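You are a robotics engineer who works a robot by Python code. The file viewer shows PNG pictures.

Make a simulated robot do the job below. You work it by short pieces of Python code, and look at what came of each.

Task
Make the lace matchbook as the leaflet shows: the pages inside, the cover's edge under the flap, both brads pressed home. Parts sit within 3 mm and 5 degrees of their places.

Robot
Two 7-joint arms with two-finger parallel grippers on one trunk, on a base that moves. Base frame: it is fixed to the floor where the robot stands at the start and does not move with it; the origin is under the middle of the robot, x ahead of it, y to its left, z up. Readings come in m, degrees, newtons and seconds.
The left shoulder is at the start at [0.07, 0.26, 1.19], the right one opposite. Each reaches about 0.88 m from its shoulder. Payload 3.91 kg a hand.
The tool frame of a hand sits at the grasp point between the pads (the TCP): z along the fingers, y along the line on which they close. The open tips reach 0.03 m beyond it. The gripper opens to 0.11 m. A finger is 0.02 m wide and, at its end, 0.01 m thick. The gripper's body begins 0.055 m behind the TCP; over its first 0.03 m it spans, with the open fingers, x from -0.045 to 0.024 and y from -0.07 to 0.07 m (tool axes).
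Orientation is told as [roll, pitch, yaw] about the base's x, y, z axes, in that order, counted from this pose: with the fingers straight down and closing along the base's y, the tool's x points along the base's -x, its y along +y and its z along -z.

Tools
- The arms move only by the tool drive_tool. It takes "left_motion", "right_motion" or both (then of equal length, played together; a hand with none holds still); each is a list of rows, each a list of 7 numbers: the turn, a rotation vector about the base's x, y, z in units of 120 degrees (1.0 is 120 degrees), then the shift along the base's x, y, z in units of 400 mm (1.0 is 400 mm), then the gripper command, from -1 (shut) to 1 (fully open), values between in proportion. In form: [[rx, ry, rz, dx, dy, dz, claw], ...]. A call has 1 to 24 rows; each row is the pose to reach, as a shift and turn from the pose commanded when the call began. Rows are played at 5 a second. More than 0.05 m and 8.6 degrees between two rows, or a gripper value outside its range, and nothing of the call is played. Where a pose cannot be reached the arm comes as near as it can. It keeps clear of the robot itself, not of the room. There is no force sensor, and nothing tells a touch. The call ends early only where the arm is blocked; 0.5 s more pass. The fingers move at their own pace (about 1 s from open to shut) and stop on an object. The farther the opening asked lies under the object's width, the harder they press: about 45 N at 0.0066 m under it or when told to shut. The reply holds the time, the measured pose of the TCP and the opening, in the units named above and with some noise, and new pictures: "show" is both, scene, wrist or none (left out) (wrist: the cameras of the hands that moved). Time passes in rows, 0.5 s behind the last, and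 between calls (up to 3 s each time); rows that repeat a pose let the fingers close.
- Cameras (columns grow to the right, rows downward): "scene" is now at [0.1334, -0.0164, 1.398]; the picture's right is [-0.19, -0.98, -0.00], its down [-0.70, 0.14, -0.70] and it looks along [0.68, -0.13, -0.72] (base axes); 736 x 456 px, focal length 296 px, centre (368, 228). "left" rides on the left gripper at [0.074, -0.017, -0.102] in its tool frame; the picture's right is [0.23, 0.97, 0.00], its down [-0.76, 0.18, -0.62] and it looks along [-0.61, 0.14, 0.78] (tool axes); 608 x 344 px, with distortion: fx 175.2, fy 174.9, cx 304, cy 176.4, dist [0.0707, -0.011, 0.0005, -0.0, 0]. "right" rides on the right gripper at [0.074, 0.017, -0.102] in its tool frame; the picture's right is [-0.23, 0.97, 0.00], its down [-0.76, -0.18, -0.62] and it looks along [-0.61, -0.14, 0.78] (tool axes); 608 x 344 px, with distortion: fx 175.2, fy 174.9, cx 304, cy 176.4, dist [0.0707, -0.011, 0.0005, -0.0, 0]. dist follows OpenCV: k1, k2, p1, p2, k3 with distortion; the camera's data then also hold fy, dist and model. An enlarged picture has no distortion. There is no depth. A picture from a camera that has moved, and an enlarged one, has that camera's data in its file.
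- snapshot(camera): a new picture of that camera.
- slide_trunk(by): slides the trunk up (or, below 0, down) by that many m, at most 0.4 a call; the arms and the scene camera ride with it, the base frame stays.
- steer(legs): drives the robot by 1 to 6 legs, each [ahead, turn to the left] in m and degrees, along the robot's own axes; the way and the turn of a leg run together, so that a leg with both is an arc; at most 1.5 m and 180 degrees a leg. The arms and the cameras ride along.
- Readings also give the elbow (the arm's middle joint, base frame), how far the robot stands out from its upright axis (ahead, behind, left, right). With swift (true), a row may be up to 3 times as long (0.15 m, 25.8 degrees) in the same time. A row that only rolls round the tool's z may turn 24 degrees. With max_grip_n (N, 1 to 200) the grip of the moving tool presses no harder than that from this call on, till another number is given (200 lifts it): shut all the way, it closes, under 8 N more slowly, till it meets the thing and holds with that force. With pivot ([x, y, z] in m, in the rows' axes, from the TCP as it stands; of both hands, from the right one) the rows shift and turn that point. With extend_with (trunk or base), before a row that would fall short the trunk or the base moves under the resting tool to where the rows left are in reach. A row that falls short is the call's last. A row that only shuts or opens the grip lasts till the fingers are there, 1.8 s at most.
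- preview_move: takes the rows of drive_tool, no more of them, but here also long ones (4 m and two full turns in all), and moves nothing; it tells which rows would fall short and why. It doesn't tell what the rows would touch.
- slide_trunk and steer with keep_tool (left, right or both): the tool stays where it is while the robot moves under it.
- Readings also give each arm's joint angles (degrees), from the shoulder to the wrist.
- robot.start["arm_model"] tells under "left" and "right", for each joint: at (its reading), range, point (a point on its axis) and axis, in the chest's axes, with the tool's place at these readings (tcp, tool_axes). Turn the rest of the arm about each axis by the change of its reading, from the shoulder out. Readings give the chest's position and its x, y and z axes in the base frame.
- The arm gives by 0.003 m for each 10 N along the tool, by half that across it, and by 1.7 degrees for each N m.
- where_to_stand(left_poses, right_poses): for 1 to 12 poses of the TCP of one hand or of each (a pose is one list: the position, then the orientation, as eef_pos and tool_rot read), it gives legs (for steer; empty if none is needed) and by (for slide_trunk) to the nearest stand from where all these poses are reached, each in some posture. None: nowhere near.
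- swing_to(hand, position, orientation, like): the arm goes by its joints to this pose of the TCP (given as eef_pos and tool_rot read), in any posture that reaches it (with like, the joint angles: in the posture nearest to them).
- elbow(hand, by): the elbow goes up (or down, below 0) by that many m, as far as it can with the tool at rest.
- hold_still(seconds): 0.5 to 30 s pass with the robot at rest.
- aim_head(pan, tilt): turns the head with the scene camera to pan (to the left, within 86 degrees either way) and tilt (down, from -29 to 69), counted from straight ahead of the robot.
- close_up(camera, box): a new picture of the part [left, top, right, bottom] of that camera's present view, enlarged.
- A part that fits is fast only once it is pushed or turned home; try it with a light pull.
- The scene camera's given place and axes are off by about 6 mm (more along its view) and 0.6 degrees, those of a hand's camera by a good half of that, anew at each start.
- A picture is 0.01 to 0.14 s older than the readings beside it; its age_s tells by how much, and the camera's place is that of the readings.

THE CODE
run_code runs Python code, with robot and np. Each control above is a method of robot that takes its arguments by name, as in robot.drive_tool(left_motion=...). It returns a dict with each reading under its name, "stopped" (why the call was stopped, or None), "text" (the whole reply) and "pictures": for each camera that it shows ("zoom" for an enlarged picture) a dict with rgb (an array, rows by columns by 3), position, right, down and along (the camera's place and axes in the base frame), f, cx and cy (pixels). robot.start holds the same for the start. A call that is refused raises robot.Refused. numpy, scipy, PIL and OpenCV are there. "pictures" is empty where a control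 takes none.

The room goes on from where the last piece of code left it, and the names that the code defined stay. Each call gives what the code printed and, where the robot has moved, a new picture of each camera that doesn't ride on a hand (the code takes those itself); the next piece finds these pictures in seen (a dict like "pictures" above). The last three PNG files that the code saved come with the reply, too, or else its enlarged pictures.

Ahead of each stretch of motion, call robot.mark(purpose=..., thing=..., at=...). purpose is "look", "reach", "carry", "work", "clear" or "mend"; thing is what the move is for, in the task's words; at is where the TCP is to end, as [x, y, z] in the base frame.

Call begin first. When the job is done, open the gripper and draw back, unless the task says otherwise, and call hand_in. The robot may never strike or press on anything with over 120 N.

Request:
begin()

```text
The code runs in /workdir/runs/start0.
time: 0.0
left_eef_pos: [0.376, 0.0917, 1.0356]
left_tool_rot: [0.0, 0.0, 0.0]
left_opening: 0.11
left_joint angles: [109.2, 14.9, -87.2, 130.0, -83.6, 19.1, -153.4]
left_elbow: [0.4227, 0.3261, 1.3131]
right_eef_pos: [0.5469, -0.3182, 1.0933]
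right_tool_rot: [0.0, 0.0, 0.0]
right_opening: 0.1099
right_joint angles: [124.1, 35.1, -116.4, 92.5, -83.6, 27.0, 142.4]
right_elbow: [0.3478, -0.4545, 1.3613]
trunk travel left (down, up): [-0.7, 0.24]
robot x, y, heading: [0.0011, -0.0016, 0.1]
stands out: [0.601, 0.284, 0.395, 0.537]
chest position: [0.0011, -0.0005, 1.1898]
chest axes: [[1.0, 0.0, -0.0002], [0.0, 1.0, 0.0001], [0.0002, -0.0001, 1.0]]
head pan, tilt: [-11.1, 45.8]
at 0 s; pictures: scene
```

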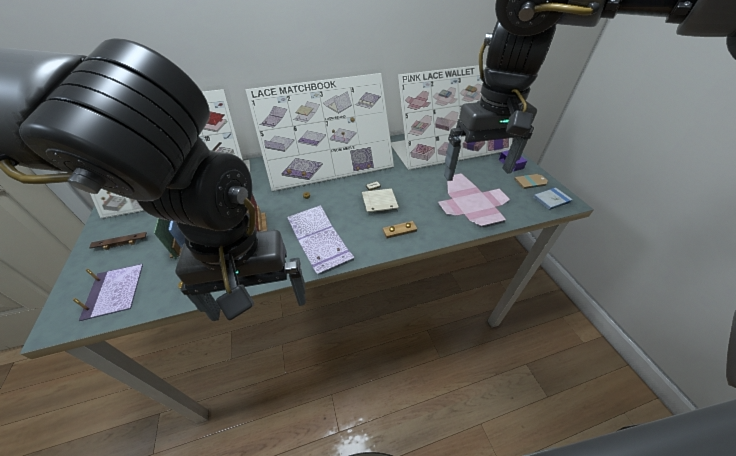

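```python
from PIL import Image
def save(p,name):
    Image.fromarray(p['rgb']).save(name)
print(robot.start.keys())
r=robot.close_up(camera='scene',box=[240,65,400,195]); save(r['pictures']['zoom'],'leaf.png'); print(r['text']); 
r=robot.close_up(camera='scene',box=[270,170,430,280]); save(r['pictures']['zoom'],'parts.png')
print({k:v for k,v in r['pictures']['zoom'].items() if k!='rgb'})
print(robot.start['arm_model'])
```

```text
dict_keys(['stopped', 'text', 'time', 'left_eef_pos', 'left_tool_rot', 'left_opening', 'left_joint angles', 'left_elbow', 'right_eef_pos', 'right_tool_rot', 'right_opening', 'right_joint angles', 'right_elbow', 'trunk travel left (down, up)', 'robot x, y, heading', 'stands out', 'chest position', 'chest axes', 'head pan, tilt', 'pictures', 'arm_model'])
3.51 times; it has an f, cx and cy of its own
{'position': array([ 0.1334, -0.0164,  1.398 ]), 'right': array([-1.930e-01, -9.812e-01, -1.000e-04]), 'down': array([-0.7037,  0.1385, -0.6968]), 'along': array([ 0.6837, -0.1344, -0.7172]), 'f': 1225.5, 'cx': 442.6, 'cy': 240.4, 'age_s': 0.096}
{'left': {'at': [109.2, 14.89, -87.2, 130.02, -83.65, 19.06, -153.35], 'range': [[-66.0, 170.0], [-23.0, 147.0], [-147.0, 147.0], [2.0, 144.0], [-84.0, 84.0], [-115.0, 115.0], [-172.0, 172.0]], 'point': [[0.0698, 0.1879, 0.0001], [0.0698, 0.2603, 0.0001], [0.1734, 0.2894, 0.0362], [0.4221, 0.3276, 0.1244], [0.3523, 0.1046, 0.1103], [0.375, 0.0932, 0.0371], [0.3751, 0.0931, -0.0179]], 'axis': [[0.0, -1.0, 0.0001], [-0.329, 0.0001, 0.9443], [-0.9126, -0.2571, -0.318], [0.3405, -0.0472, -0.9391], [-0.8444, 0.4239, -0.3275], [0.4487, 0.8937, -0.0001], [-0.0008, 0.0005, 1.0]], 'slides': [False, False, False, False, False, False, False], 'tcp': [0.3752, 0.0931, -0.1529], 'tool_axes': [[-1.0, 0.0002, -0.0008], [0.0002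, 1.0, -0.0005], [0.0008, -0.0005, -1.0]]}, 'right': {'at': [124.07, 35.14, -116.4, 92.47, -83.65, 27.05, 142.41], 'range': [[-66.0, 170.0], [-23.0, 147.0], [-147.0, 147.0], [2.0, 144.0], [-84.0, 84.0], [-115.0, 115.0], [-172.0, 172.0]], 'point': [[0.0698, -0.1877, 0.0001], [0.0698, -0.26, 0.0001], [0.1467, -0.3254, 0.0521], [0.347, -0.4551, 0.1711], [0.5189, -0.2964, 0.1622], [0.5468, -0.3179, 0.0931], [0.5468, -0.3179, 0.0381]], 'axis': [[0.0, -1.0, 0.0001], [0.5604, -0.0001, -0.8282], [0.6773, -0.5755, 0.4583], [-0.29, 0.3637, 0.8852], [0.7058, -0.5434, 0.4545], [0.6103, 0.7922, -0.0006], [-0.0006, -0.0003, -1.0]], 'slides': [False, False, False, False, False, False, False], 'tcp': [0.5467, -0.318, -0.0969], 'tool_axes': [[-1.0, 0.0003, 0.0006], [0.0003, 1.0, -0.0003], [-0.0006, -0.0003, -1.0]]}}
at 0 s; pictures: leaf.png, parts.png
```

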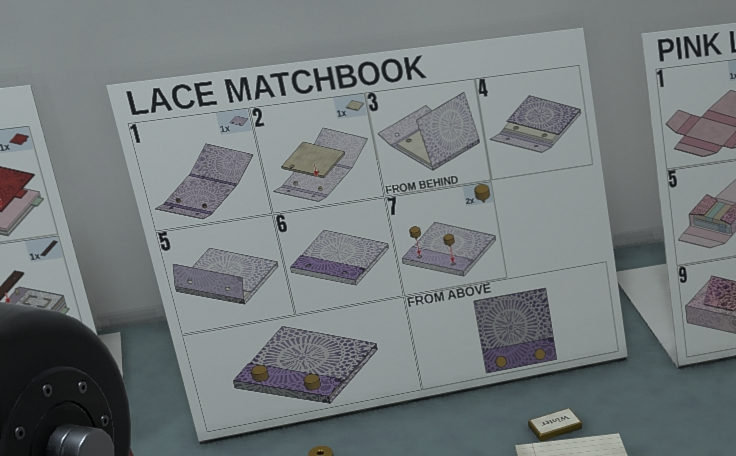

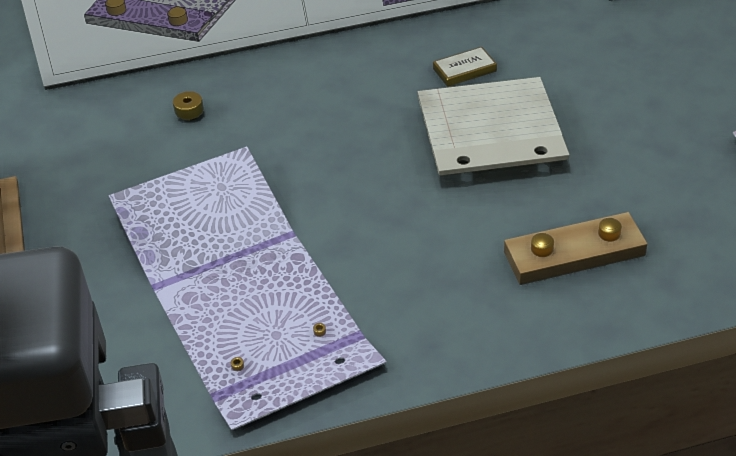

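```python
def zoom(box,name,cam='scene'):
    r=robot.close_up(camera=cam,box=box); p=r['pictures']['zoom']; save(p,name); return p
zoom([250,80,330,135],'a.png');zoom([310,75,390,130],'b.png');zoom([255,115,335,170],'c.png')
```

```text
at 0 s; pictures: a.png, b.png, c.png
```

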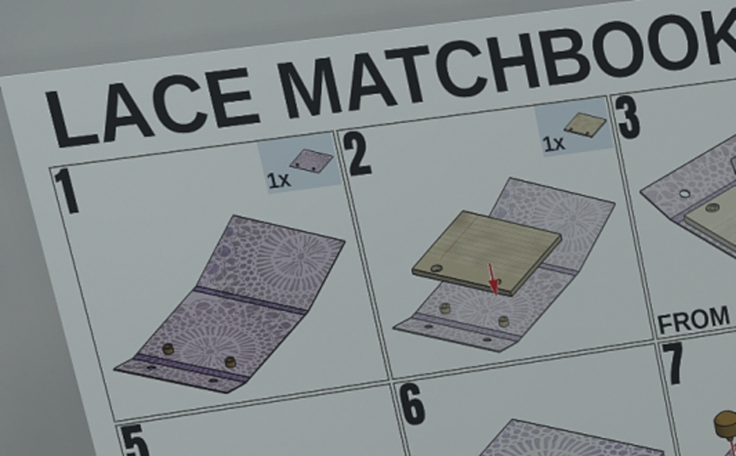

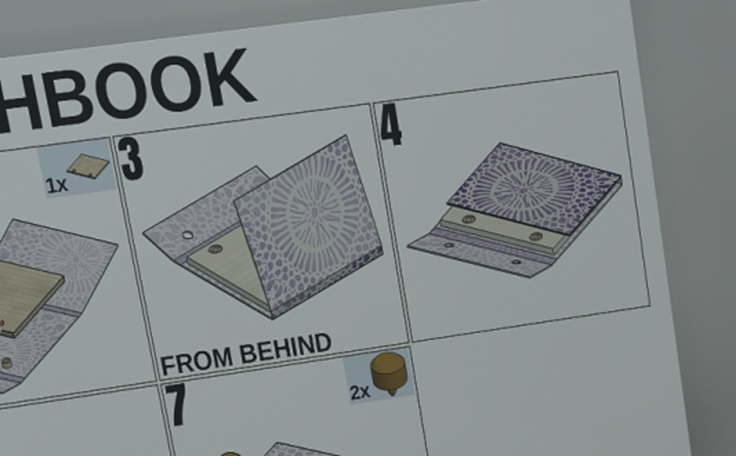

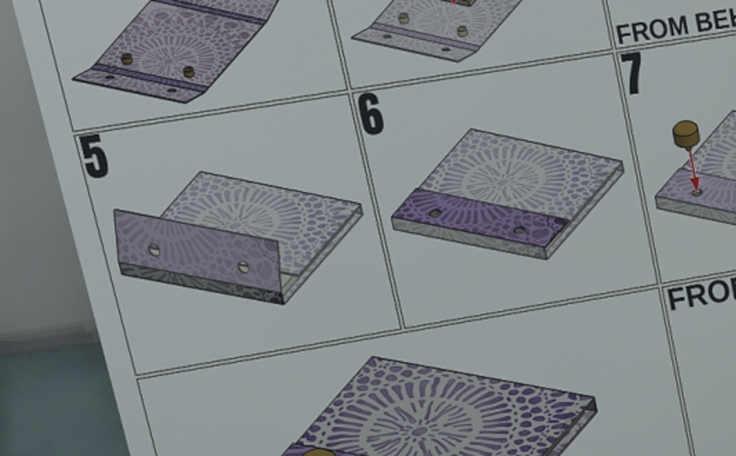

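```python
zoom([270,140,390,190],'a.png');zoom([315,112,375,152],'b.png');zc=zoom([275,200,375,280],'c.png')
```

```text
at 0 s; pictures: a.png, b.png, c.png
```

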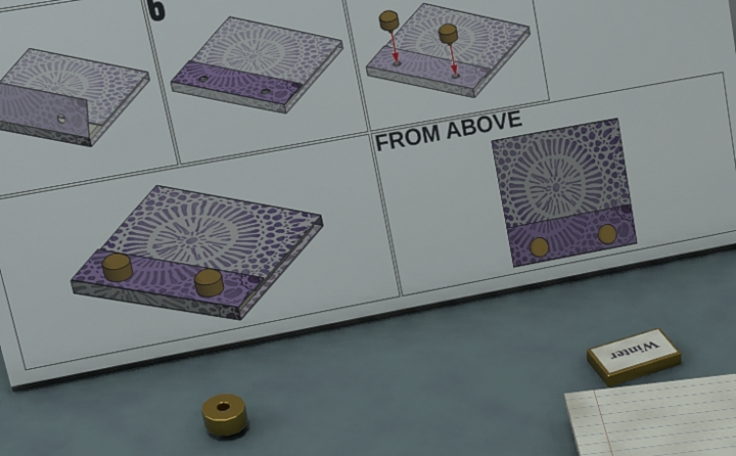

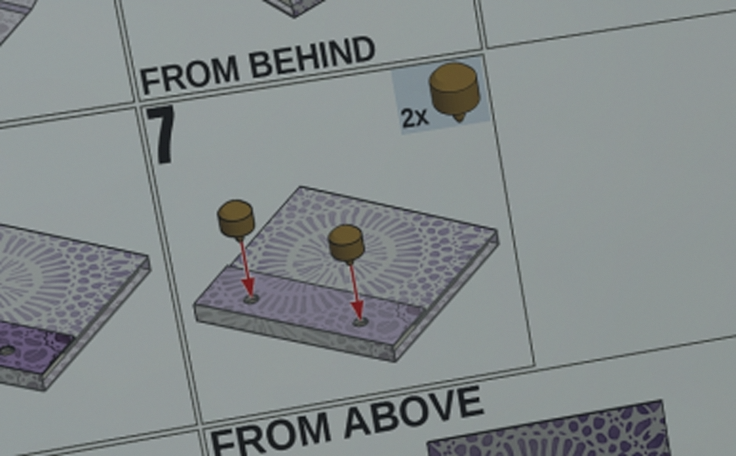

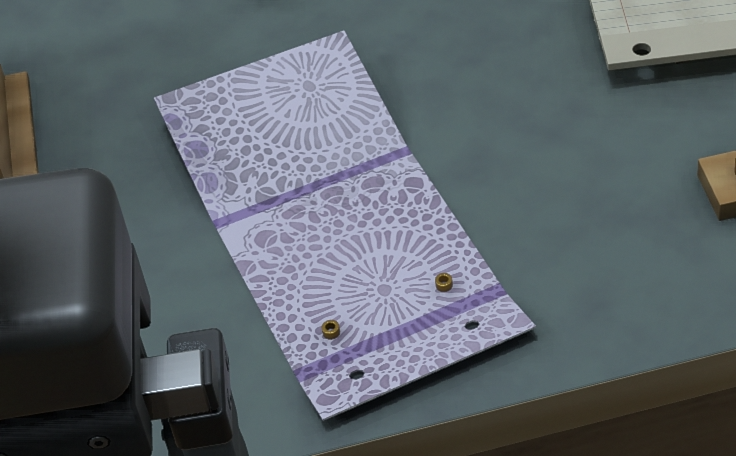

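```python
zp=zoom([350,178,410,218],'a.png');zb=zoom([372,210,428,246],'b.png')
L=robot.snapshot(camera='left')['pictures']['left'];R=robot.snapshot(camera='right')['pictures']['right']
Image.fromarray(np.vstack([L['rgb'],R['rgb']])).save('c.png')
print({k:v for k,v in L.items() if k!='rgb'});print({k:v for k,v in R.items() if k!='rgb'})
print({k:v for k,v in robot.start['pictures']['scene'].items() if k!='rgb'})
```

```text
{'position': array([0.3017, 0.0767, 1.138 ]), 'right': array([-0.2266,  0.974 , -0.0022]), 'down': array([0.7606, 0.1783, 0.6243]), 'along': array([ 0.6084,  0.1398, -0.7812]), 'f': 175.2, 'cx': 304.0, 'cy': 176.4, 'fy': 174.9, 'dist': array([ 0.0707, -0.011 ,  0.0005, -0.    ,  0.    ]), 'model': 'radial', 'age_s': 0.099}
{'position': array([ 0.4727, -0.2999,  1.1949]), 'right': array([ 2.277e-01,  9.738e-01, -3.000e-04]), 'down': array([ 0.7621, -0.1781,  0.6225]), 'along': array([ 0.606 , -0.142 , -0.7826]), 'f': 175.2, 'cx': 304.0, 'cy': 176.4, 'fy': 174.9, 'dist': array([ 0.0707, -0.011 ,  0.0005, -0.    ,  0.    ]), 'model': 'radial', 'age_s': 0.086}
{'position': array([ 0.1334, -0.0164,  1.398 ]), 'right': array([-1.930e-01, -9.812e-01, -1.000e-04]), 'down': array([-0.7037,  0.1385, -0.6968]), 'along': array([ 0.6837, -0.1344, -0.7172]), 'f': 295.6, 'cx': 368.0, 'cy': 228.0, 'age_s': 0.096}
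at 0 s; pictures: a.png, b.png, c.png
```

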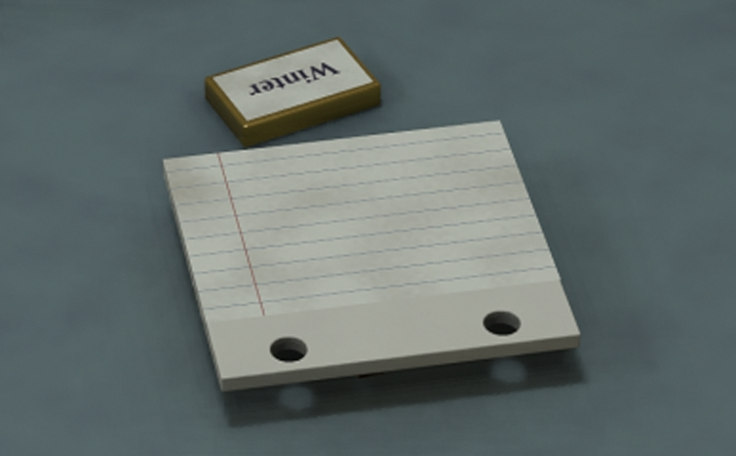

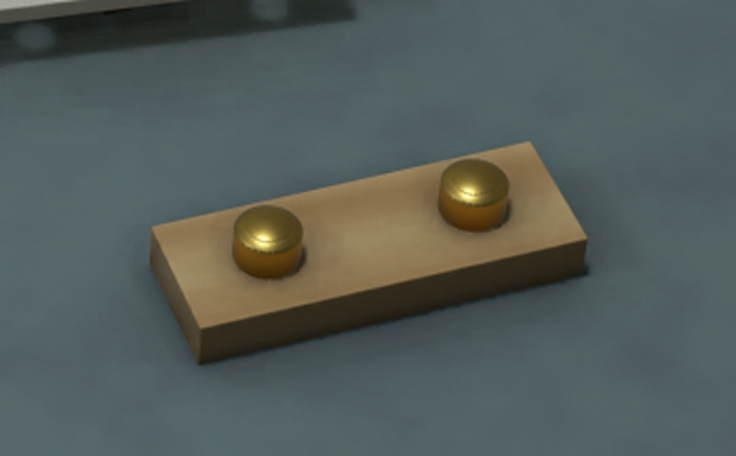

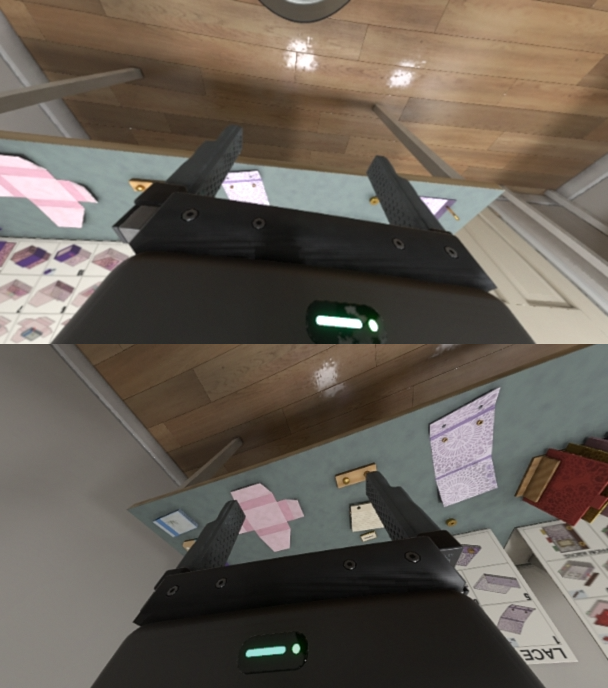

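```python
rc=zoom([410,35,520,170],'a.png','right'); rp=zoom([325,110,405,205],'b.png','right'); lc=zoom([200,160,290,215],'c.png','left')
for p in (rc,rp,lc): print({k:v for k,v in p.items() if k!='rgb'},p['rgb'].shape)
```

```text
{'position': array([ 0.4727, -0.2999,  1.1949]), 'right': array([ 2.277e-01,  9.738e-01, -3.000e-04]), 'down': array([ 0.7621, -0.1781,  0.6225]), 'along': array([ 0.606 , -0.142 , -0.7826]), 'f': 471.9, 'cx': -102.3, 'cy': 361.8, 'age_s': 0.086} (346, 608, 3)
{'position': array([ 0.4727, -0.2999,  1.1949]), 'right': array([ 2.277e-01,  9.738e-01, -3.000e-04]), 'down': array([ 0.7621, -0.1781,  0.6225]), 'along': array([ 0.606 , -0.142 , -0.7826]), 'f': 641.4, 'cx': 85.0, 'cy': 241.0, 'age_s': 0.086} (346, 608, 3)
{'position': array([0.3017, 0.0767, 1.138 ]), 'right': array([-0.2266,  0.974 , -0.0022]), 'down': array([0.7606, 0.1783, 0.6243]), 'along': array([ 0.6084,  0.1398, -0.7812]), 'f': 1103.0, 'cx': 667.6, 'cy': 103.2, 'age_s': 0.099} (346, 608, 3)
at 0 s; pictures: a.png, b.png, c.png
```

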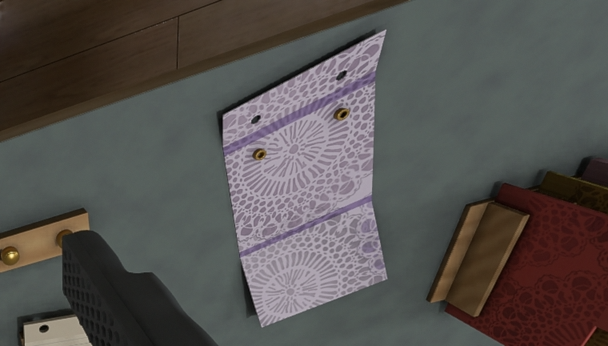

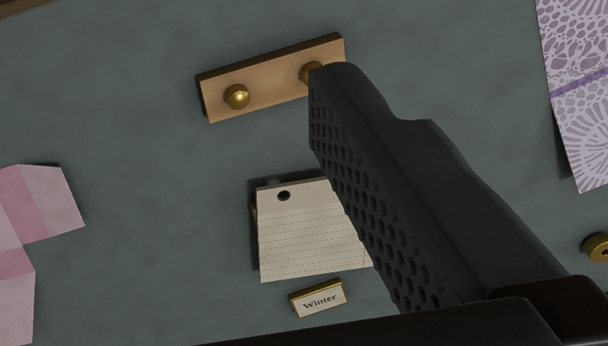

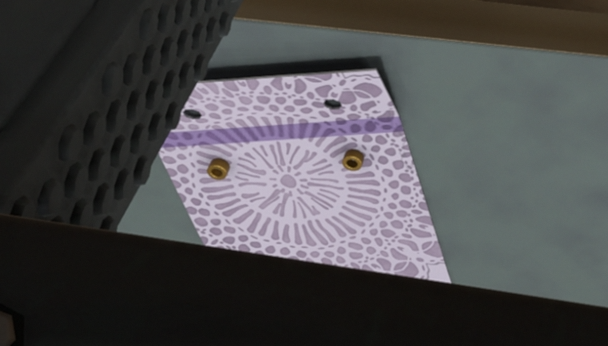

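```python
np.set_printoptions(precision=4,suppress=True)
import cv2
def ray(p,uv):
    u,v=uv
    if 'dist' in p and p.get('dist') is not None:
        K=np.array([[p['f'],0,p['cx']],[0,p['fy'],p['cy']],[0,0,1]])
        x,y=cv2.undistortPoints(np.array([[[u,v]]],float),K,np.array(p['dist'],float))[0,0]
    else:
        x=(u-p['cx'])/p['f'];y=(v-p['cy'])/p['f']
    d=np.array(p['along'])+x*np.array(p['right'])+y*np.array(p['down'])
    return np.array(p['position'],float),d/np.linalg.norm(d)
def tri(*obs):
    A=np.zeros((3,3));b=np.zeros(3);rs=[ray(p,uv) for p,uv in obs]
    for o,d in rs:
        M=np.eye(3)-np.outer(d,d);A+=M;b+=M@o
    X=np.linalg.solve(A,b)
    return X,[round(float(np.linalg.norm(np.cross(X-o,d)))*1000,1) for o,d in rs]
def onz(p,uv,z):
    o,d=ray(p,uv);return o+d*(z-o[2])/d[2]
def proj(p,X):
    d=np.array(X)-p['position'];z=d@p['along'];return np.array([p['cx']+p['f']*(d@p['right'])/z,p['cy']+p['f']*(d@p['down'])/z])
print('postL',tri((zc,(331,327)),(rc,(342,114)),(lc,(352,161))))
print('postR',tri((zc,(444,280)),(rc,(260,155)),(lc,(217,171))))
print('holeL',tri((zc,(357,374)),(rc,(341,75)),(lc,(332,103))))
print('holeR',tri((zc,(471,325)),(rc,(256,119)),(lc,(192,113))))
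print('flapL',tri((zc,(323,419)),(rc,(386,30)),(lc,(377,69))))
print('flapR',tri((zc,(535,326)),(rc,(223,113))))
print('covL',tri((zc,(155,97)),(rc,(387,279))))
print('covR',tri((zc,(344,31)),(rc,(262,327))))
print('spineL',tri((zc,(216,226)),(rc,(372,198))))
print('spineR',tri((zc,(409,152)),(rc,(240,254))))
print('sp2L',tri((zc,(296,377)),(rc,(375,76))))
print('sp2R',tri((zc,(503,290)),(rc,(224,150))))
print('page holeR',tri((zp,(502,322)),(rp,(283,195))))
print('page FR',tri((zp,(500,121)),(rp,(261,282))))
print('page NR',tri((zp,(580,335)),(rp,(256,187))))
print('brad R',tri((zb,(474,180)),(rp,(235,98))))
print('holder NR',tri((zb,(586,239)),(rp,(199,80))))
print('holder FR',tri((zb,(530,142)),(rp,(210,123))))
print('holder NL',tri((zb,(201,327)),(rp,(344,38))))
```

```text
postL (array([0.6275, 0.0165, 0.7942]), [1.6, 3.3, 1.7])
postR (array([ 0.6453, -0.0378,  0.7946]), [1.6, 3.4, 1.8])
holeL (array([0.5987, 0.0071, 0.7938]), [1.8, 3.2, 1.4])
holeR (array([ 0.6162, -0.0469,  0.7943]), [2.1, 3.4, 1.4])
flapL (array([0.5742, 0.024 , 0.7985]), [1.4, 2.5, 1.2])
flapR (array([ 0.6043, -0.0753,  0.7992]), [3.4, 3.4])
covL (array([0.7819, 0.0916, 0.8079]), [1.6, 1.6])
covR (array([ 0.8152, -0.0064,  0.8064]), [1.8, 1.8])
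spineL (array([0.706 , 0.0668, 0.7885]), [1.2, 1.2])
spineR (array([ 0.7388, -0.031 ,  0.7864]), [2.2, 2.2])
sp2L (array([0.6053, 0.034 , 0.7898]), [2.0, 2.0])
sp2R (array([ 0.636 , -0.0646,  0.7901]), [3.0, 3.0])
page holeR (array([ 0.7712, -0.2167,  0.8034]), [3.8, 3.8])
page FR (array([ 0.8583, -0.238 ,  0.8   ]), [3.3, 3.3])
page NR (array([ 0.7593, -0.2354,  0.805 ]), [4.8, 4.8])
brad R (array([ 0.6836, -0.2439,  0.8069]), [5.2, 5.2])
holder NR (array([ 0.6678, -0.2652,  0.8009]), [4.6, 4.6])
holder FR (array([ 0.7013, -0.2621,  0.7996]), [3.9, 3.9])
holder NL (array([ 0.6591, -0.1743,  0.8015]), [3.2, 3.2])
at 0 s; pictures: none, as the robot has not moved
```

```python
S0=robot.start['pictures']['scene']
ZT=0.787
for n,uv in dict(edgeL=(22,351),edgeM=(330,279),edgeR=(593,210),leafBL=(272,190),leafBR=(395,169),pinkBL=(410,168),spacer=(306,196),tag=(373,186),wood=(266,225),pinkL=(440,207)).items(): print(n,onz(S0,uv,ZT))
print('leafBR',tri((S0,(272,190)),(R,(489,186))))
print('leafTL',tri((S0,(246,88)),(R,(578,317))))
print('base front',onz(L,(305,21),0.1),onz(L,(305,21),0.25))
from scipy.spatial.transform import Rotation as Rot
from scipy.optimize import least_squares
AM=robot.start['arm_model']
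R0=np.diag([-1.,1,-1])
def fk(hand,q):
    m=AM[hand];Rm=np.eye(3);t=np.zeros(3);pts=[]
    for i in range(7):
        p=np.array(m['point'][i]);ax=np.array(m['axis'][i]);ax=ax/np.linalg.norm(ax)
        pts.append(Rm@p+t)
        Ri=Rot.from_rotvec(ax*np.radians(q[i]-m['at'][i])).as_matrix()
        t=Rm@(p-Ri@p)+t;Rm=Rm@Ri
    return Rm@np.array(m['tcp'])+t,Rm@np.array(m['tool_axes']).T,pts
def rpy2R(rpy): return Rot.from_euler('xyz',rpy,degrees=True).as_matrix()@R0
def R2rpy(Rm): return Rot.from_matrix(Rm@R0.T).as_euler('xyz',degrees=True)
def ik(hand,P,Rt,stand,q0=None,wm=0.002):
    x,y,h,z=stand;Rc=Rot.from_euler('z',h,degrees=True).as_matrix()
    Pc=Rc.T@(np.array(P)-[x,y,z]);Rtc=Rc.T@Rt
    m=AM[hand];lo,hi=np.array(m['range']).T
    if q0 is None:q0=m['at']
    mid=(lo+hi)/2;half=(hi-lo)/2
    def f(q):
        p,r,_=fk(hand,q)
        return np.r_[(p-Pc)*10,Rot.from_matrix(r@Rtc.T).as_rotvec()*2,wm*((q-mid)/half)**3*5]
    s=least_squares(f,np.clip(q0,lo+.5,hi-.5),bounds=(lo,hi))
    p,r,pts=fk(hand,s.x)
    return s.x,np.linalg.norm(p-Pc)*1000,np.degrees(np.linalg.norm(Rot.from_matrix(r@Rtc.T).as_rotvec())),[Rc@a+[x,y,z] for a in pts]
print(robot.where_to_stand(right_poses=[[0.80,-0.19,0.83,0,0,0],[0.67,0,0.82,0,0,18],[0.68,-0.24,0.83,0,0,0],[0.80,-0.03,0.82,45,0,18]],left_poses=[[0.62,0,0.81,-30,-35,18]])['text'])
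```

```text
edgeL [0.5076 0.6339 0.787 ]
edgeM [ 0.5618 -0.005   0.787 ]
edgeR [ 0.6582 -0.8219  0.787 ]
leafBL [0.9481 0.1457 0.787 ]
leafBR [ 0.9858 -0.2824  0.787 ]
pinkBL [ 0.9814 -0.3368  0.787 ]
spacer [0.8954 0.0373 0.787 ]
tag [ 0.9047 -0.1851  0.787 ]
wood [0.7851 0.1581 0.787 ]
pinkL [ 0.7617 -0.3671  0.787 ]
leafBR (array([0.9469, 0.1454, 0.7873]), [0.5, 0.5])
leafTL (array([1.096 , 0.164 , 1.0564]), [1.7, 1.7])
base front [0.27   0.0715 0.1   ] [0.2746 0.0722 0.25  ]
legs: [[0.0, 18.4], [0.2372, 0.0], [0.0, -18.4]]
by: -0.1
at 0 s; pictures: scene
```

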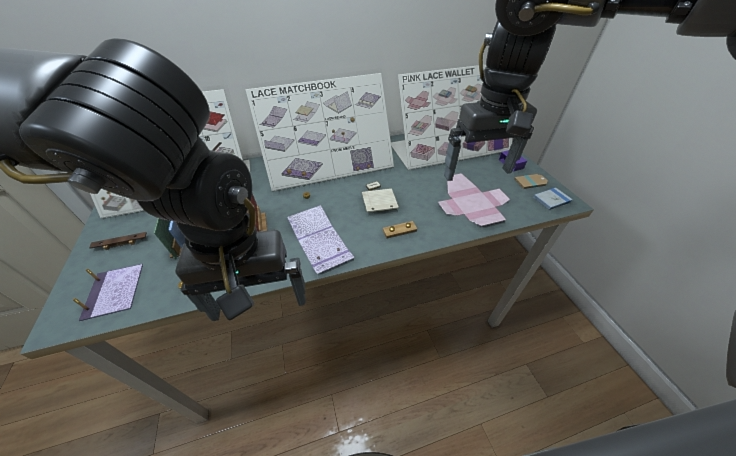

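```python
O=np.array([0.636,-0.011,0.787]);TH=18.0
def CF():
    t=np.radians(TH);return np.array([[np.cos(t),-np.sin(t),0],[np.sin(t),np.cos(t),0],[0,0,1]])
def C(a,b,z): return O+CF()@np.array([a,b,z])
def Rtilt(head,tilt,cam='left'):
    h=np.radians(head+TH);t=np.radians(tilt)
    z=np.array([np.cos(h)*np.sin(t),np.sin(h)*np.sin(t),-np.cos(t)])
    x=np.array([-np.sin(h),np.cos(h),0])*(1 if cam=='left' else -1)
    return np.c_[x,np.cross(z,x),z]
def tcp_from_tip(P,Rm,w):
    # P: lower outer edge of the lower finger's tip
    s=-np.sign(Rm[2,1]) if abs(Rm[2,1])>1e-6 else 0
    return P-Rm@np.array([0,s*(w/2+0.01),0.03])
def poses():
    r=[('pg',np.array([0.805,-0.19,0.83]),rpy2R([0,0,-1])),('place',C(0.035,0,0.032),rpy2R([0,0,TH]))]
    Rm=Rtilt(90,50)
    r+=[('scoop',tcp_from_tip(C(0.16,-0.045,0.002),Rm,0.04),Rm),('top',tcp_from_tip(C(0.09,-0.03,0.06),Rm,0.04),Rm),('down',tcp_from_tip(C(0.045,-0.02,0.008),Rm,0.04),Rm)]
    r+=[('brad',np.array([0.684,-0.244,0.83]),rpy2R([0,0,5])),('ins',C(0,-0.028,0.04),rpy2R([0,0,TH])),('ins2',C(0,0.028,0.04),rpy2R([0,0,TH]))]
    l=[]
    for n,P,h,t,w in [('hold',C(0.02,0.01,0.007),-45,45,0),('fl0',C(-0.055,0.03,0.002),-25,50,0.03),('fl1',C(0.005,0.035,0.008),-70,50,0.03)]:
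        Rm=Rtilt(h,t);l.append((n,tcp_from_tip(P,Rm,w),Rm))
    return r,l
for st in [(0.2,0,0,1.19),(0.2,0.03,18,1.19),(0.2,0.0,0,1.26),(0.21,-0.12,12,1.22)]:
    print(st);r,l=poses()
    for hand,ps,q in (('right',r,AM['right']['at']),('left',l,[30,40,-30,100,0,0,0])):
        for n,P,Rm in ps:
            q,e,er,pts=ik(hand,P,Rm,st,q);print('  ',hand,n,q.round(0),round(e,1),round(er,1),pts[3].round(2))
```

```text
(0.2, 0, 0, 1.19)
   right pg [  90.   16. -113.   71.  -68.    7.  147.] 0.0 0.0 [ 0.64 -0.34  1.18]
   right place [  89.   -2. -112.   89.  -68.   -1.  164.] 0.0 0.0 [ 0.65 -0.22  1.17]
   right scoop [ 76.   8. -98.  45. -53.  43. 117.] 0.0 0.0 [ 0.64 -0.28  1.09]
   right top [ 75.  23. -86.  81. -54.  25. 133.] 0.0 0.0 [ 0.62 -0.38  1.1 ]
   right down [ 66.  25. -83.  88. -53.  17. 131.] 0.0 0.0 [ 0.6  -0.4   1.05]
   right brad [  93.   33. -116.  107.  -66.   -4.  158.] 0.0 0.0 [ 0.6  -0.44  1.19]
   right ins [  91.    3. -113.  101.  -67.   -3.  169.] 0.0 0.0 [ 0.65 -0.25  1.19]
   right ins2 [  88.   -4. -109.   96.  -72.   -4.  172.] 0.0 0.0 [ 0.64 -0.21  1.17]
   left hold [ 24.  18. -59. 122. -23. -81. -28.] 0.0 0.0 [0.44 0.35 0.86]
   left fl0 [  37.   11.  -87.  126.  -33. -111.   22.] 0.0 0.0 [0.5  0.3  0.89]
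   left fl1 [ 38.  32. -67. 126. -38. -52. -16.] 0.0 0.0 [0.48 0.44 0.93]
(0.2, 0.03, 18, 1.19)
   right pg [  91.   50. -113.   96.  -68.   -1.  154.] 0.0 0.0 [ 0.68 -0.37  1.18]
   right place [ 77.  28. -94. 111. -84. -13. 172.] 3.8 1.7 [ 0.72 -0.23  1.11]
   right scoop [ 66.  44. -81.  78. -52.  28. 124.] 0.0 0.0 [ 0.68 -0.34  1.07]
   right top [ 64.  54. -75. 103. -51.  19. 138.] 0.0 0.0 [ 0.65 -0.4   1.09]
   right down [ 52.  55. -71. 108. -49.  12. 134.] 0.0 0.0 [ 0.62 -0.41  1.05]
   right brad [  91.   65. -115.  123.  -70.  -12.  159.] 0.0 0.0 [ 0.63 -0.45  1.18]
   right ins [ 76.  34. -93. 120. -84. -13. 172.] 9.0 4.1 [ 0.71 -0.28  1.11]
   right ins2 [ 75.  27. -91. 115. -84. -12. 172.] 15.9 7.2 [ 0.71 -0.23  1.1 ]
   left hold [ 37.   0. -71. 105. -38. -73. -14.] 0.0 0.0 [0.42 0.35 0.89]
   left fl0 [ 44.  -5. -95. 112. -30. -99.  17.] 0.0 0.0 [0.45 0.32 0.92]
   left fl1 [ 48.  11. -78. 109. -40. -44. -17.] 0.0 0.0 [0.44 0.43 0.94]
(0.2, 0.0, 0, 1.26)
   right pg [  80.   15. -107.   61.  -68.    1.  139.] 0.0 0.0 [ 0.64 -0.33  1.18]
   right place [  78.   -2. -110.   80.  -69.   -9.  155.] 0.0 0.0 [ 0.64 -0.21  1.17]
   right scoop [  71.    1. -111.   31.  -40.   54.  120.] 0.0 0.0 [ 0.62 -0.24  1.13]
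   right top [ 68.  20. -87.  72. -53.  25. 124.] 0.0 0.0 [ 0.61 -0.36  1.13]
   right down [ 60.  22. -84.  77. -52.  18. 121.] 0.0 0.0 [ 0.58 -0.37  1.08]
   right brad [  81.   32. -111.   99.  -65.  -11.  150.] 0.0 0.0 [ 0.6  -0.44  1.2 ]
   right ins [  80.    3. -112.   93.  -68.  -11.  161.] 0.0 0.0 [ 0.64 -0.25  1.18]
   right ins2 [  79.   -4. -111.   88.  -70.  -10.  165.] 0.0 0.0 [ 0.64 -0.2   1.18]
   left hold [ 19.  18. -70. 112.  25. -68. -66.] 0.0 0.0 [0.4  0.35 0.91]
   left fl0 [ -15.  -11.  -53.  113.   66.  -38. -128.] 0.0 0.0 [0.19 0.16 0.9 ]
   left fl1 [ 20.  29. -57. 116. -27. -46. -43.] 0.0 0.0 [0.4  0.42 0.94]
(0.21, -0.12, 12, 1.22)
   right pg [  85.   20. -109.   79.  -69.   -1.  163.] 0.0 0.0 [ 0.71 -0.39  1.18]
   right place [  83.   -5. -109.   80.  -71.   -4.  170.] 0.0 0.0 [ 0.68 -0.22  1.16]
   right scoop [ 67.  14. -82.  54. -53.  24. 121.] 0.0 0.0 [ 0.68 -0.35  1.08]
   right top [ 65.  24. -75.  85. -53.  10. 138.] 0.0 0.0 [ 0.68 -0.42  1.07]
   right down [ 55.  25. -73.  90. -52.   3. 134.] 0.0 0.0 [ 0.65 -0.43  1.03]
   right brad [ 73.  34. -91. 111. -84. -17. 172.] 2.6 1.2 [ 0.68 -0.48  1.12]
   right ins [ 75.   2. -95.  91. -84. -14. 172.] 2.0 0.8 [ 0.69 -0.27  1.12]
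   right ins2 [ 75.  -7. -95.  82. -84. -14. 172.] 2.0 0.8 [ 0.67 -0.21  1.12]
   left hold [ 32.  28. -64. 119. -35. -62. -17.] 0.0 0.0 [0.38 0.34 0.93]
   left fl0 [ 49.  20. -98. 128. -48. -95.  41.] 0.0 0.0 [0.47 0.31 0.98]
   left fl1 [ 37.  38. -65. 118. -37. -31. -29.] 0.0 0.0 [0.38 0.4  0.97]
at 0 s; pictures: none, as the robot has not moved
```

```python
import pickle
DB={}
def zat(cam,X,k=5.0,name=None,full=None):
    # enlarged picture centred on world point X
    p=robot.snapshot(camera=cam)['pictures'][cam] if full is None else full
    d=np.array(X)-p['position'];z=d@p['along'];x=(d@p['right'])/z;y=(d@p['down'])/z
    if p.get('dist') is not None:
        r2=x*x+y*y;s=1+p['dist'][0]*r2+p['dist'][1]*r2*r2;x*=s;y*=s
    u=p['cx']+p['f']*x;v=p['cy']+p['f']*y
    H,W=p['rgb'].shape[:2];w=W/k/2;h=H/k/2
    u=np.clip(u,w,W-w);v=np.clip(v,h,H-h)
    q=robot.close_up(camera=cam,box=[int(round(u-w)),int(round(v-h)),int(round(u+w)),int(round(v+h))])['pictures']['zoom']
    q['cam']=cam
    if name: DB[name]=q
    return q
def stack(ps,name,cols=2):
    ims=[p['rgb'] if isinstance(p,dict) else p for p in ps]
    H=max(i.shape[0] for i in ims);W=max(i.shape[1] for i in ims);rows=(len(ims)+cols-1)//cols
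    out=np.zeros((H*rows,W*min(cols,len(ims)),3),np.uint8)
    for k,i in enumerate(ims): out[k//cols*H:k//cols*H+i.shape[0],k%cols*W:k%cols*W+i.shape[1]]=i
    Image.fromarray(out).save(name)
a=zat('scene',C(0.055,0,0),6,'s0card');b=zat('scene',[0.76,-0.2,0.8],6,'s0pg')
c=zat('right',C(-0.01,0,0),6,'r0card');d=zat('right',[0.75,-0.22,0.8],5,'r0pg');e=zat('left',C(0,0,0),6,'l0card');f=zat('right',[0.8,0.25,0.82],2.5,'r0nb')
stack([a,b],'a.png');stack([c,d,e,f],'b.png')
for st in [(0.2,0,0,1.19)]:
    q=AM['left']['at']
    for n,P,h,t,w in [('hold',C(0.02,0.01,0.007),-45,45,0),('fl0',C(-0.055,0.03,0.002),-25,50,0.03),('fl0b',C(-0.055,0.03,0.002),-45,50,0.03),('fl1',C(0.005,0.035,0.008),-70,50,0.03)]:
        Rm=Rtilt(h,t,'right');q,e,er,pts=ik('left',tcp_from_tip(P,Rm,w),Rm,st,q);print(n,q.round(0),round(e,1),round(er,1),pts[3].round(2),pts[4].round(2))
```

```text
hold [  80.    5. -116.  121.  -67.  -68.  -96.] 0.0 0.0 [0.64 0.27 1.11] [0.55 0.07 1.03]
fl0 [  33.   11.  -80.  125.  -42. -111. -157.] 0.0 0.0 [0.48 0.3  0.87] [0.47 0.08 0.95]
fl0b [  42.   18.  -85.  130.  -47.  -92. -156.] 0.0 0.0 [0.52 0.35 0.92] [0.49 0.12 0.97]
fl1 [  92.   14. -147.  126.   18.  -51. -172.] 3.0 2.1 [0.64 0.33 1.18] [0.57 0.2  1.  ]
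at 0 s; pictures: a.png, b.png
```

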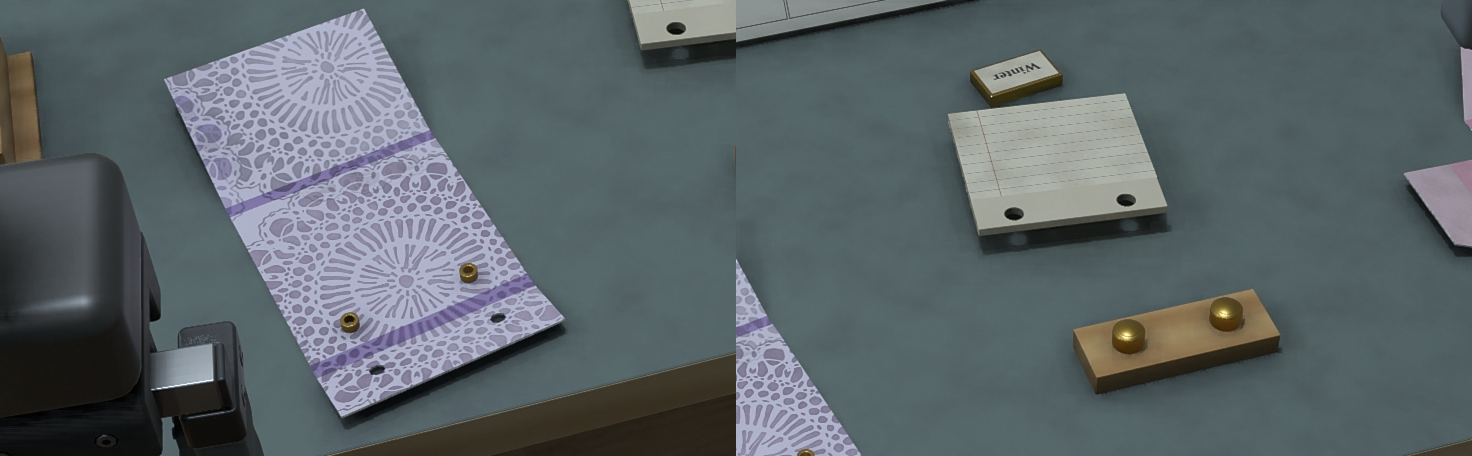

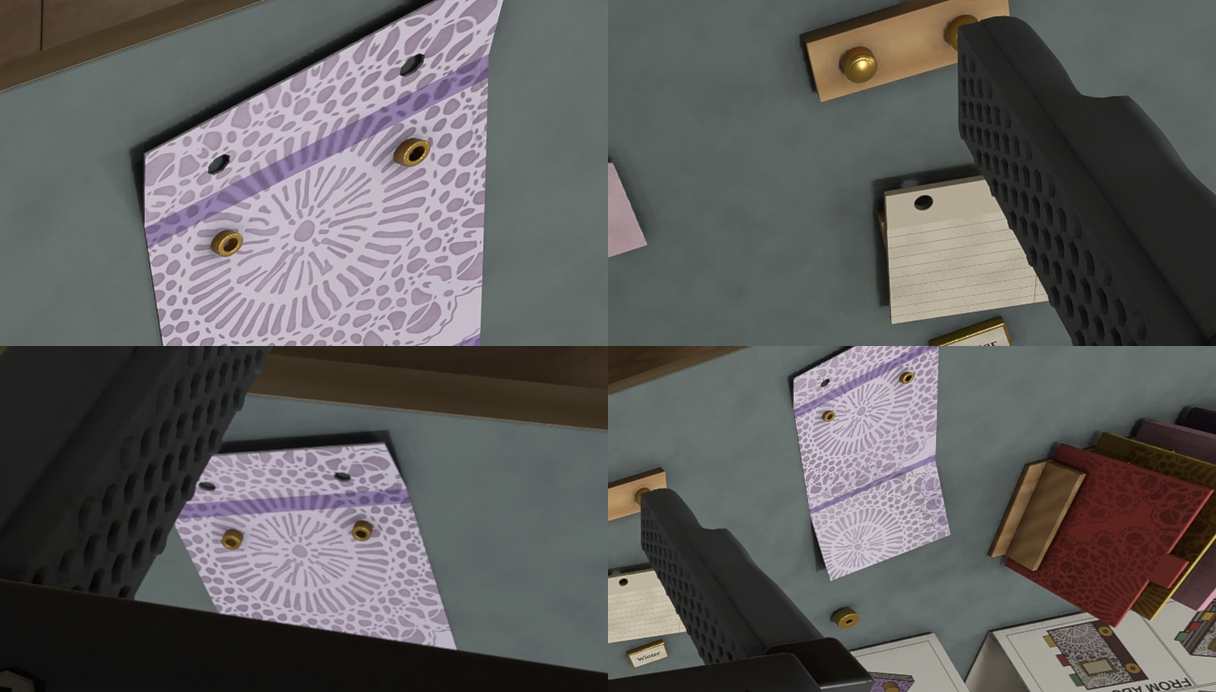

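```python
robot.mark(purpose='reach',thing='pages',at=[0.805,-0.19,0.83])
r=robot.steer(legs=[[0.2,0]]);print(r['text'])
r=robot.aim_head(pan=-10,tilt=57);print(r['text'])
ST=r
L=robot.snapshot(camera='left')['pictures']['left'];R=robot.snapshot(camera='right')['pictures']['right']
stack([L,R],'c.png')
```

```text
time: 2.0
left_eef_pos: [0.5785, 0.0924, 1.0368]
left_tool_rot: [0.0, 0.1, -0.1]
left_opening: 0.11
left_joint angles: [109.2, 14.9, -87.2, 130.0, -83.6, 19.1, -153.4]
left_elbow: [0.6244, 0.3269, 1.3147]
right_eef_pos: [0.7504, -0.3184, 1.0925]
right_tool_rot: [0.0, 0.0, -0.1]
right_opening: 0.1099
right_joint angles: [124.1, 35.1, -116.4, 92.5, -83.6, 27.0, 142.4]
right_elbow: [0.5488, -0.4566, 1.3602]
trunk travel left (down, up): [-0.7, 0.24]
robot x, y, heading: [0.2026, 0.0013, 0.1]
stands out: [0.603, 0.284, 0.395, 0.537]
chest position: [0.204, -0.0004, 1.1897]
chest axes: [[1.0, -0.0017, -0.0016], [0.0017, 1.0, 0.0001], [0.0016, -0.0001, 1.0]]
head pan, tilt: [-11.1, 45.8]
time: 3.1
left_eef_pos: [0.5776, 0.0906, 1.0369]
left_tool_rot: [0.0, 0.0, -0.1]
left_opening: 0.11
left_joint angles: [109.2, 14.9, -87.2, 130.0, -83.6, 19.1, -153.4]
left_elbow: [0.6244, 0.3269, 1.3147]
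right_eef_pos: [0.7488, -0.3198, 1.0934]
right_tool_rot: [0.0, 0.0, -0.1]
right_opening: 0.1099
right_joint angles: [124.1, 35.1, -116.4, 92.5, -83.6, 27.0, 142.4]
right_elbow: [0.5488, -0.4566, 1.3602]
trunk travel left (down, up): [-0.7, 0.24]
robot x, y, heading: [0.2024, 0.0013, 0.1]
stands out: [0.601, 0.284, 0.395, 0.537]
chest position: [0.2025, -0.0009, 1.1894]
chest axes: [[1.0, -0.0017, -0.0003], [0.0017, 1.0, 0.0001], [0.0003, -0.0001, 1.0]]
head pan, tilt: [-10.0, 57.0]
at 3 s; pictures: scene, c.png
```

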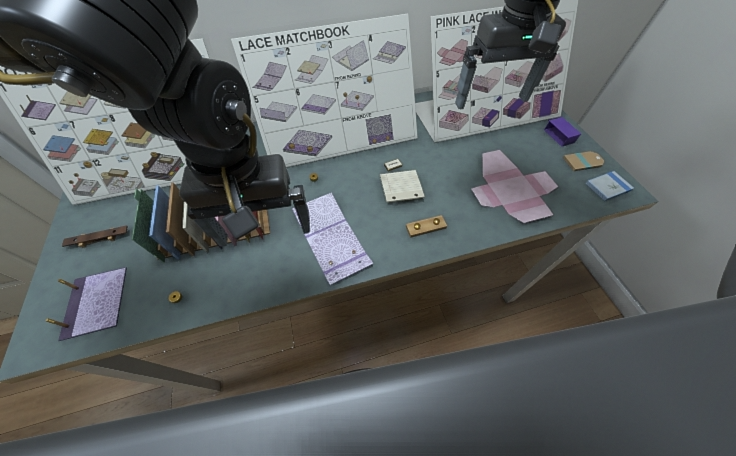

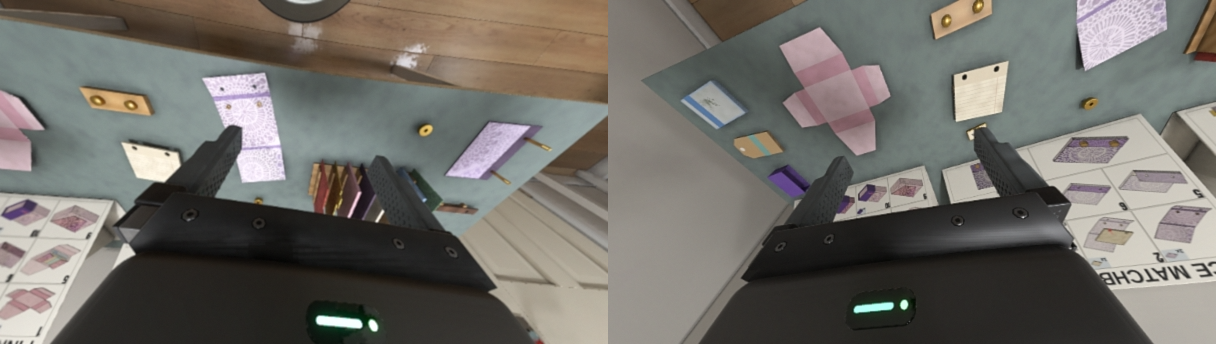

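```python
for i in range(4):
    r=robot.snapshot(camera='right');print([k for k in r.keys()],r.get('right_eef_pos'),r['pictures']['right']['position'],r['pictures']['right']['along'])
a=zat('scene',C(0.055,0,0),5.5,'s1card');b=zat('scene',[0.76,-0.2,0.8],6,'s1pg')
c=zat('left',C(0.0,0,0),5,'l1card');d=zat('right',[0.81,-0.19,0.8],5,'r1pg');e=zat('left',[0.80,-0.19,0.8],6,'l1pg');f=zat('right',[0.68,-0.22,0.8],6,'r1br')
g=zat('left',[0.68,-0.22,0.8],6,'l1br');h=zat('right',C(0.14,0,0.01),4,'r1card')
stack([a,b],'a.png');stack([c,d,e,f,g,h],'b.png')
zoom([245,30,410,165],'c.png')
```

```text
['stopped', 'text', 'taken', 'pictures'] None [ 0.675  -0.3009  1.1958] [ 0.6063 -0.1428 -0.7823]
['stopped', 'text', 'taken', 'pictures'] None [ 0.675  -0.3009  1.1958] [ 0.6063 -0.1428 -0.7823]
['stopped', 'text', 'taken', 'pictures'] None [ 0.675  -0.3009  1.1958] [ 0.6063 -0.1428 -0.7823]
['stopped', 'text', 'taken', 'pictures'] None [ 0.675  -0.3009  1.1958] [ 0.6063 -0.1428 -0.7823]
at 3 s; pictures: a.png, b.png, c.png
```

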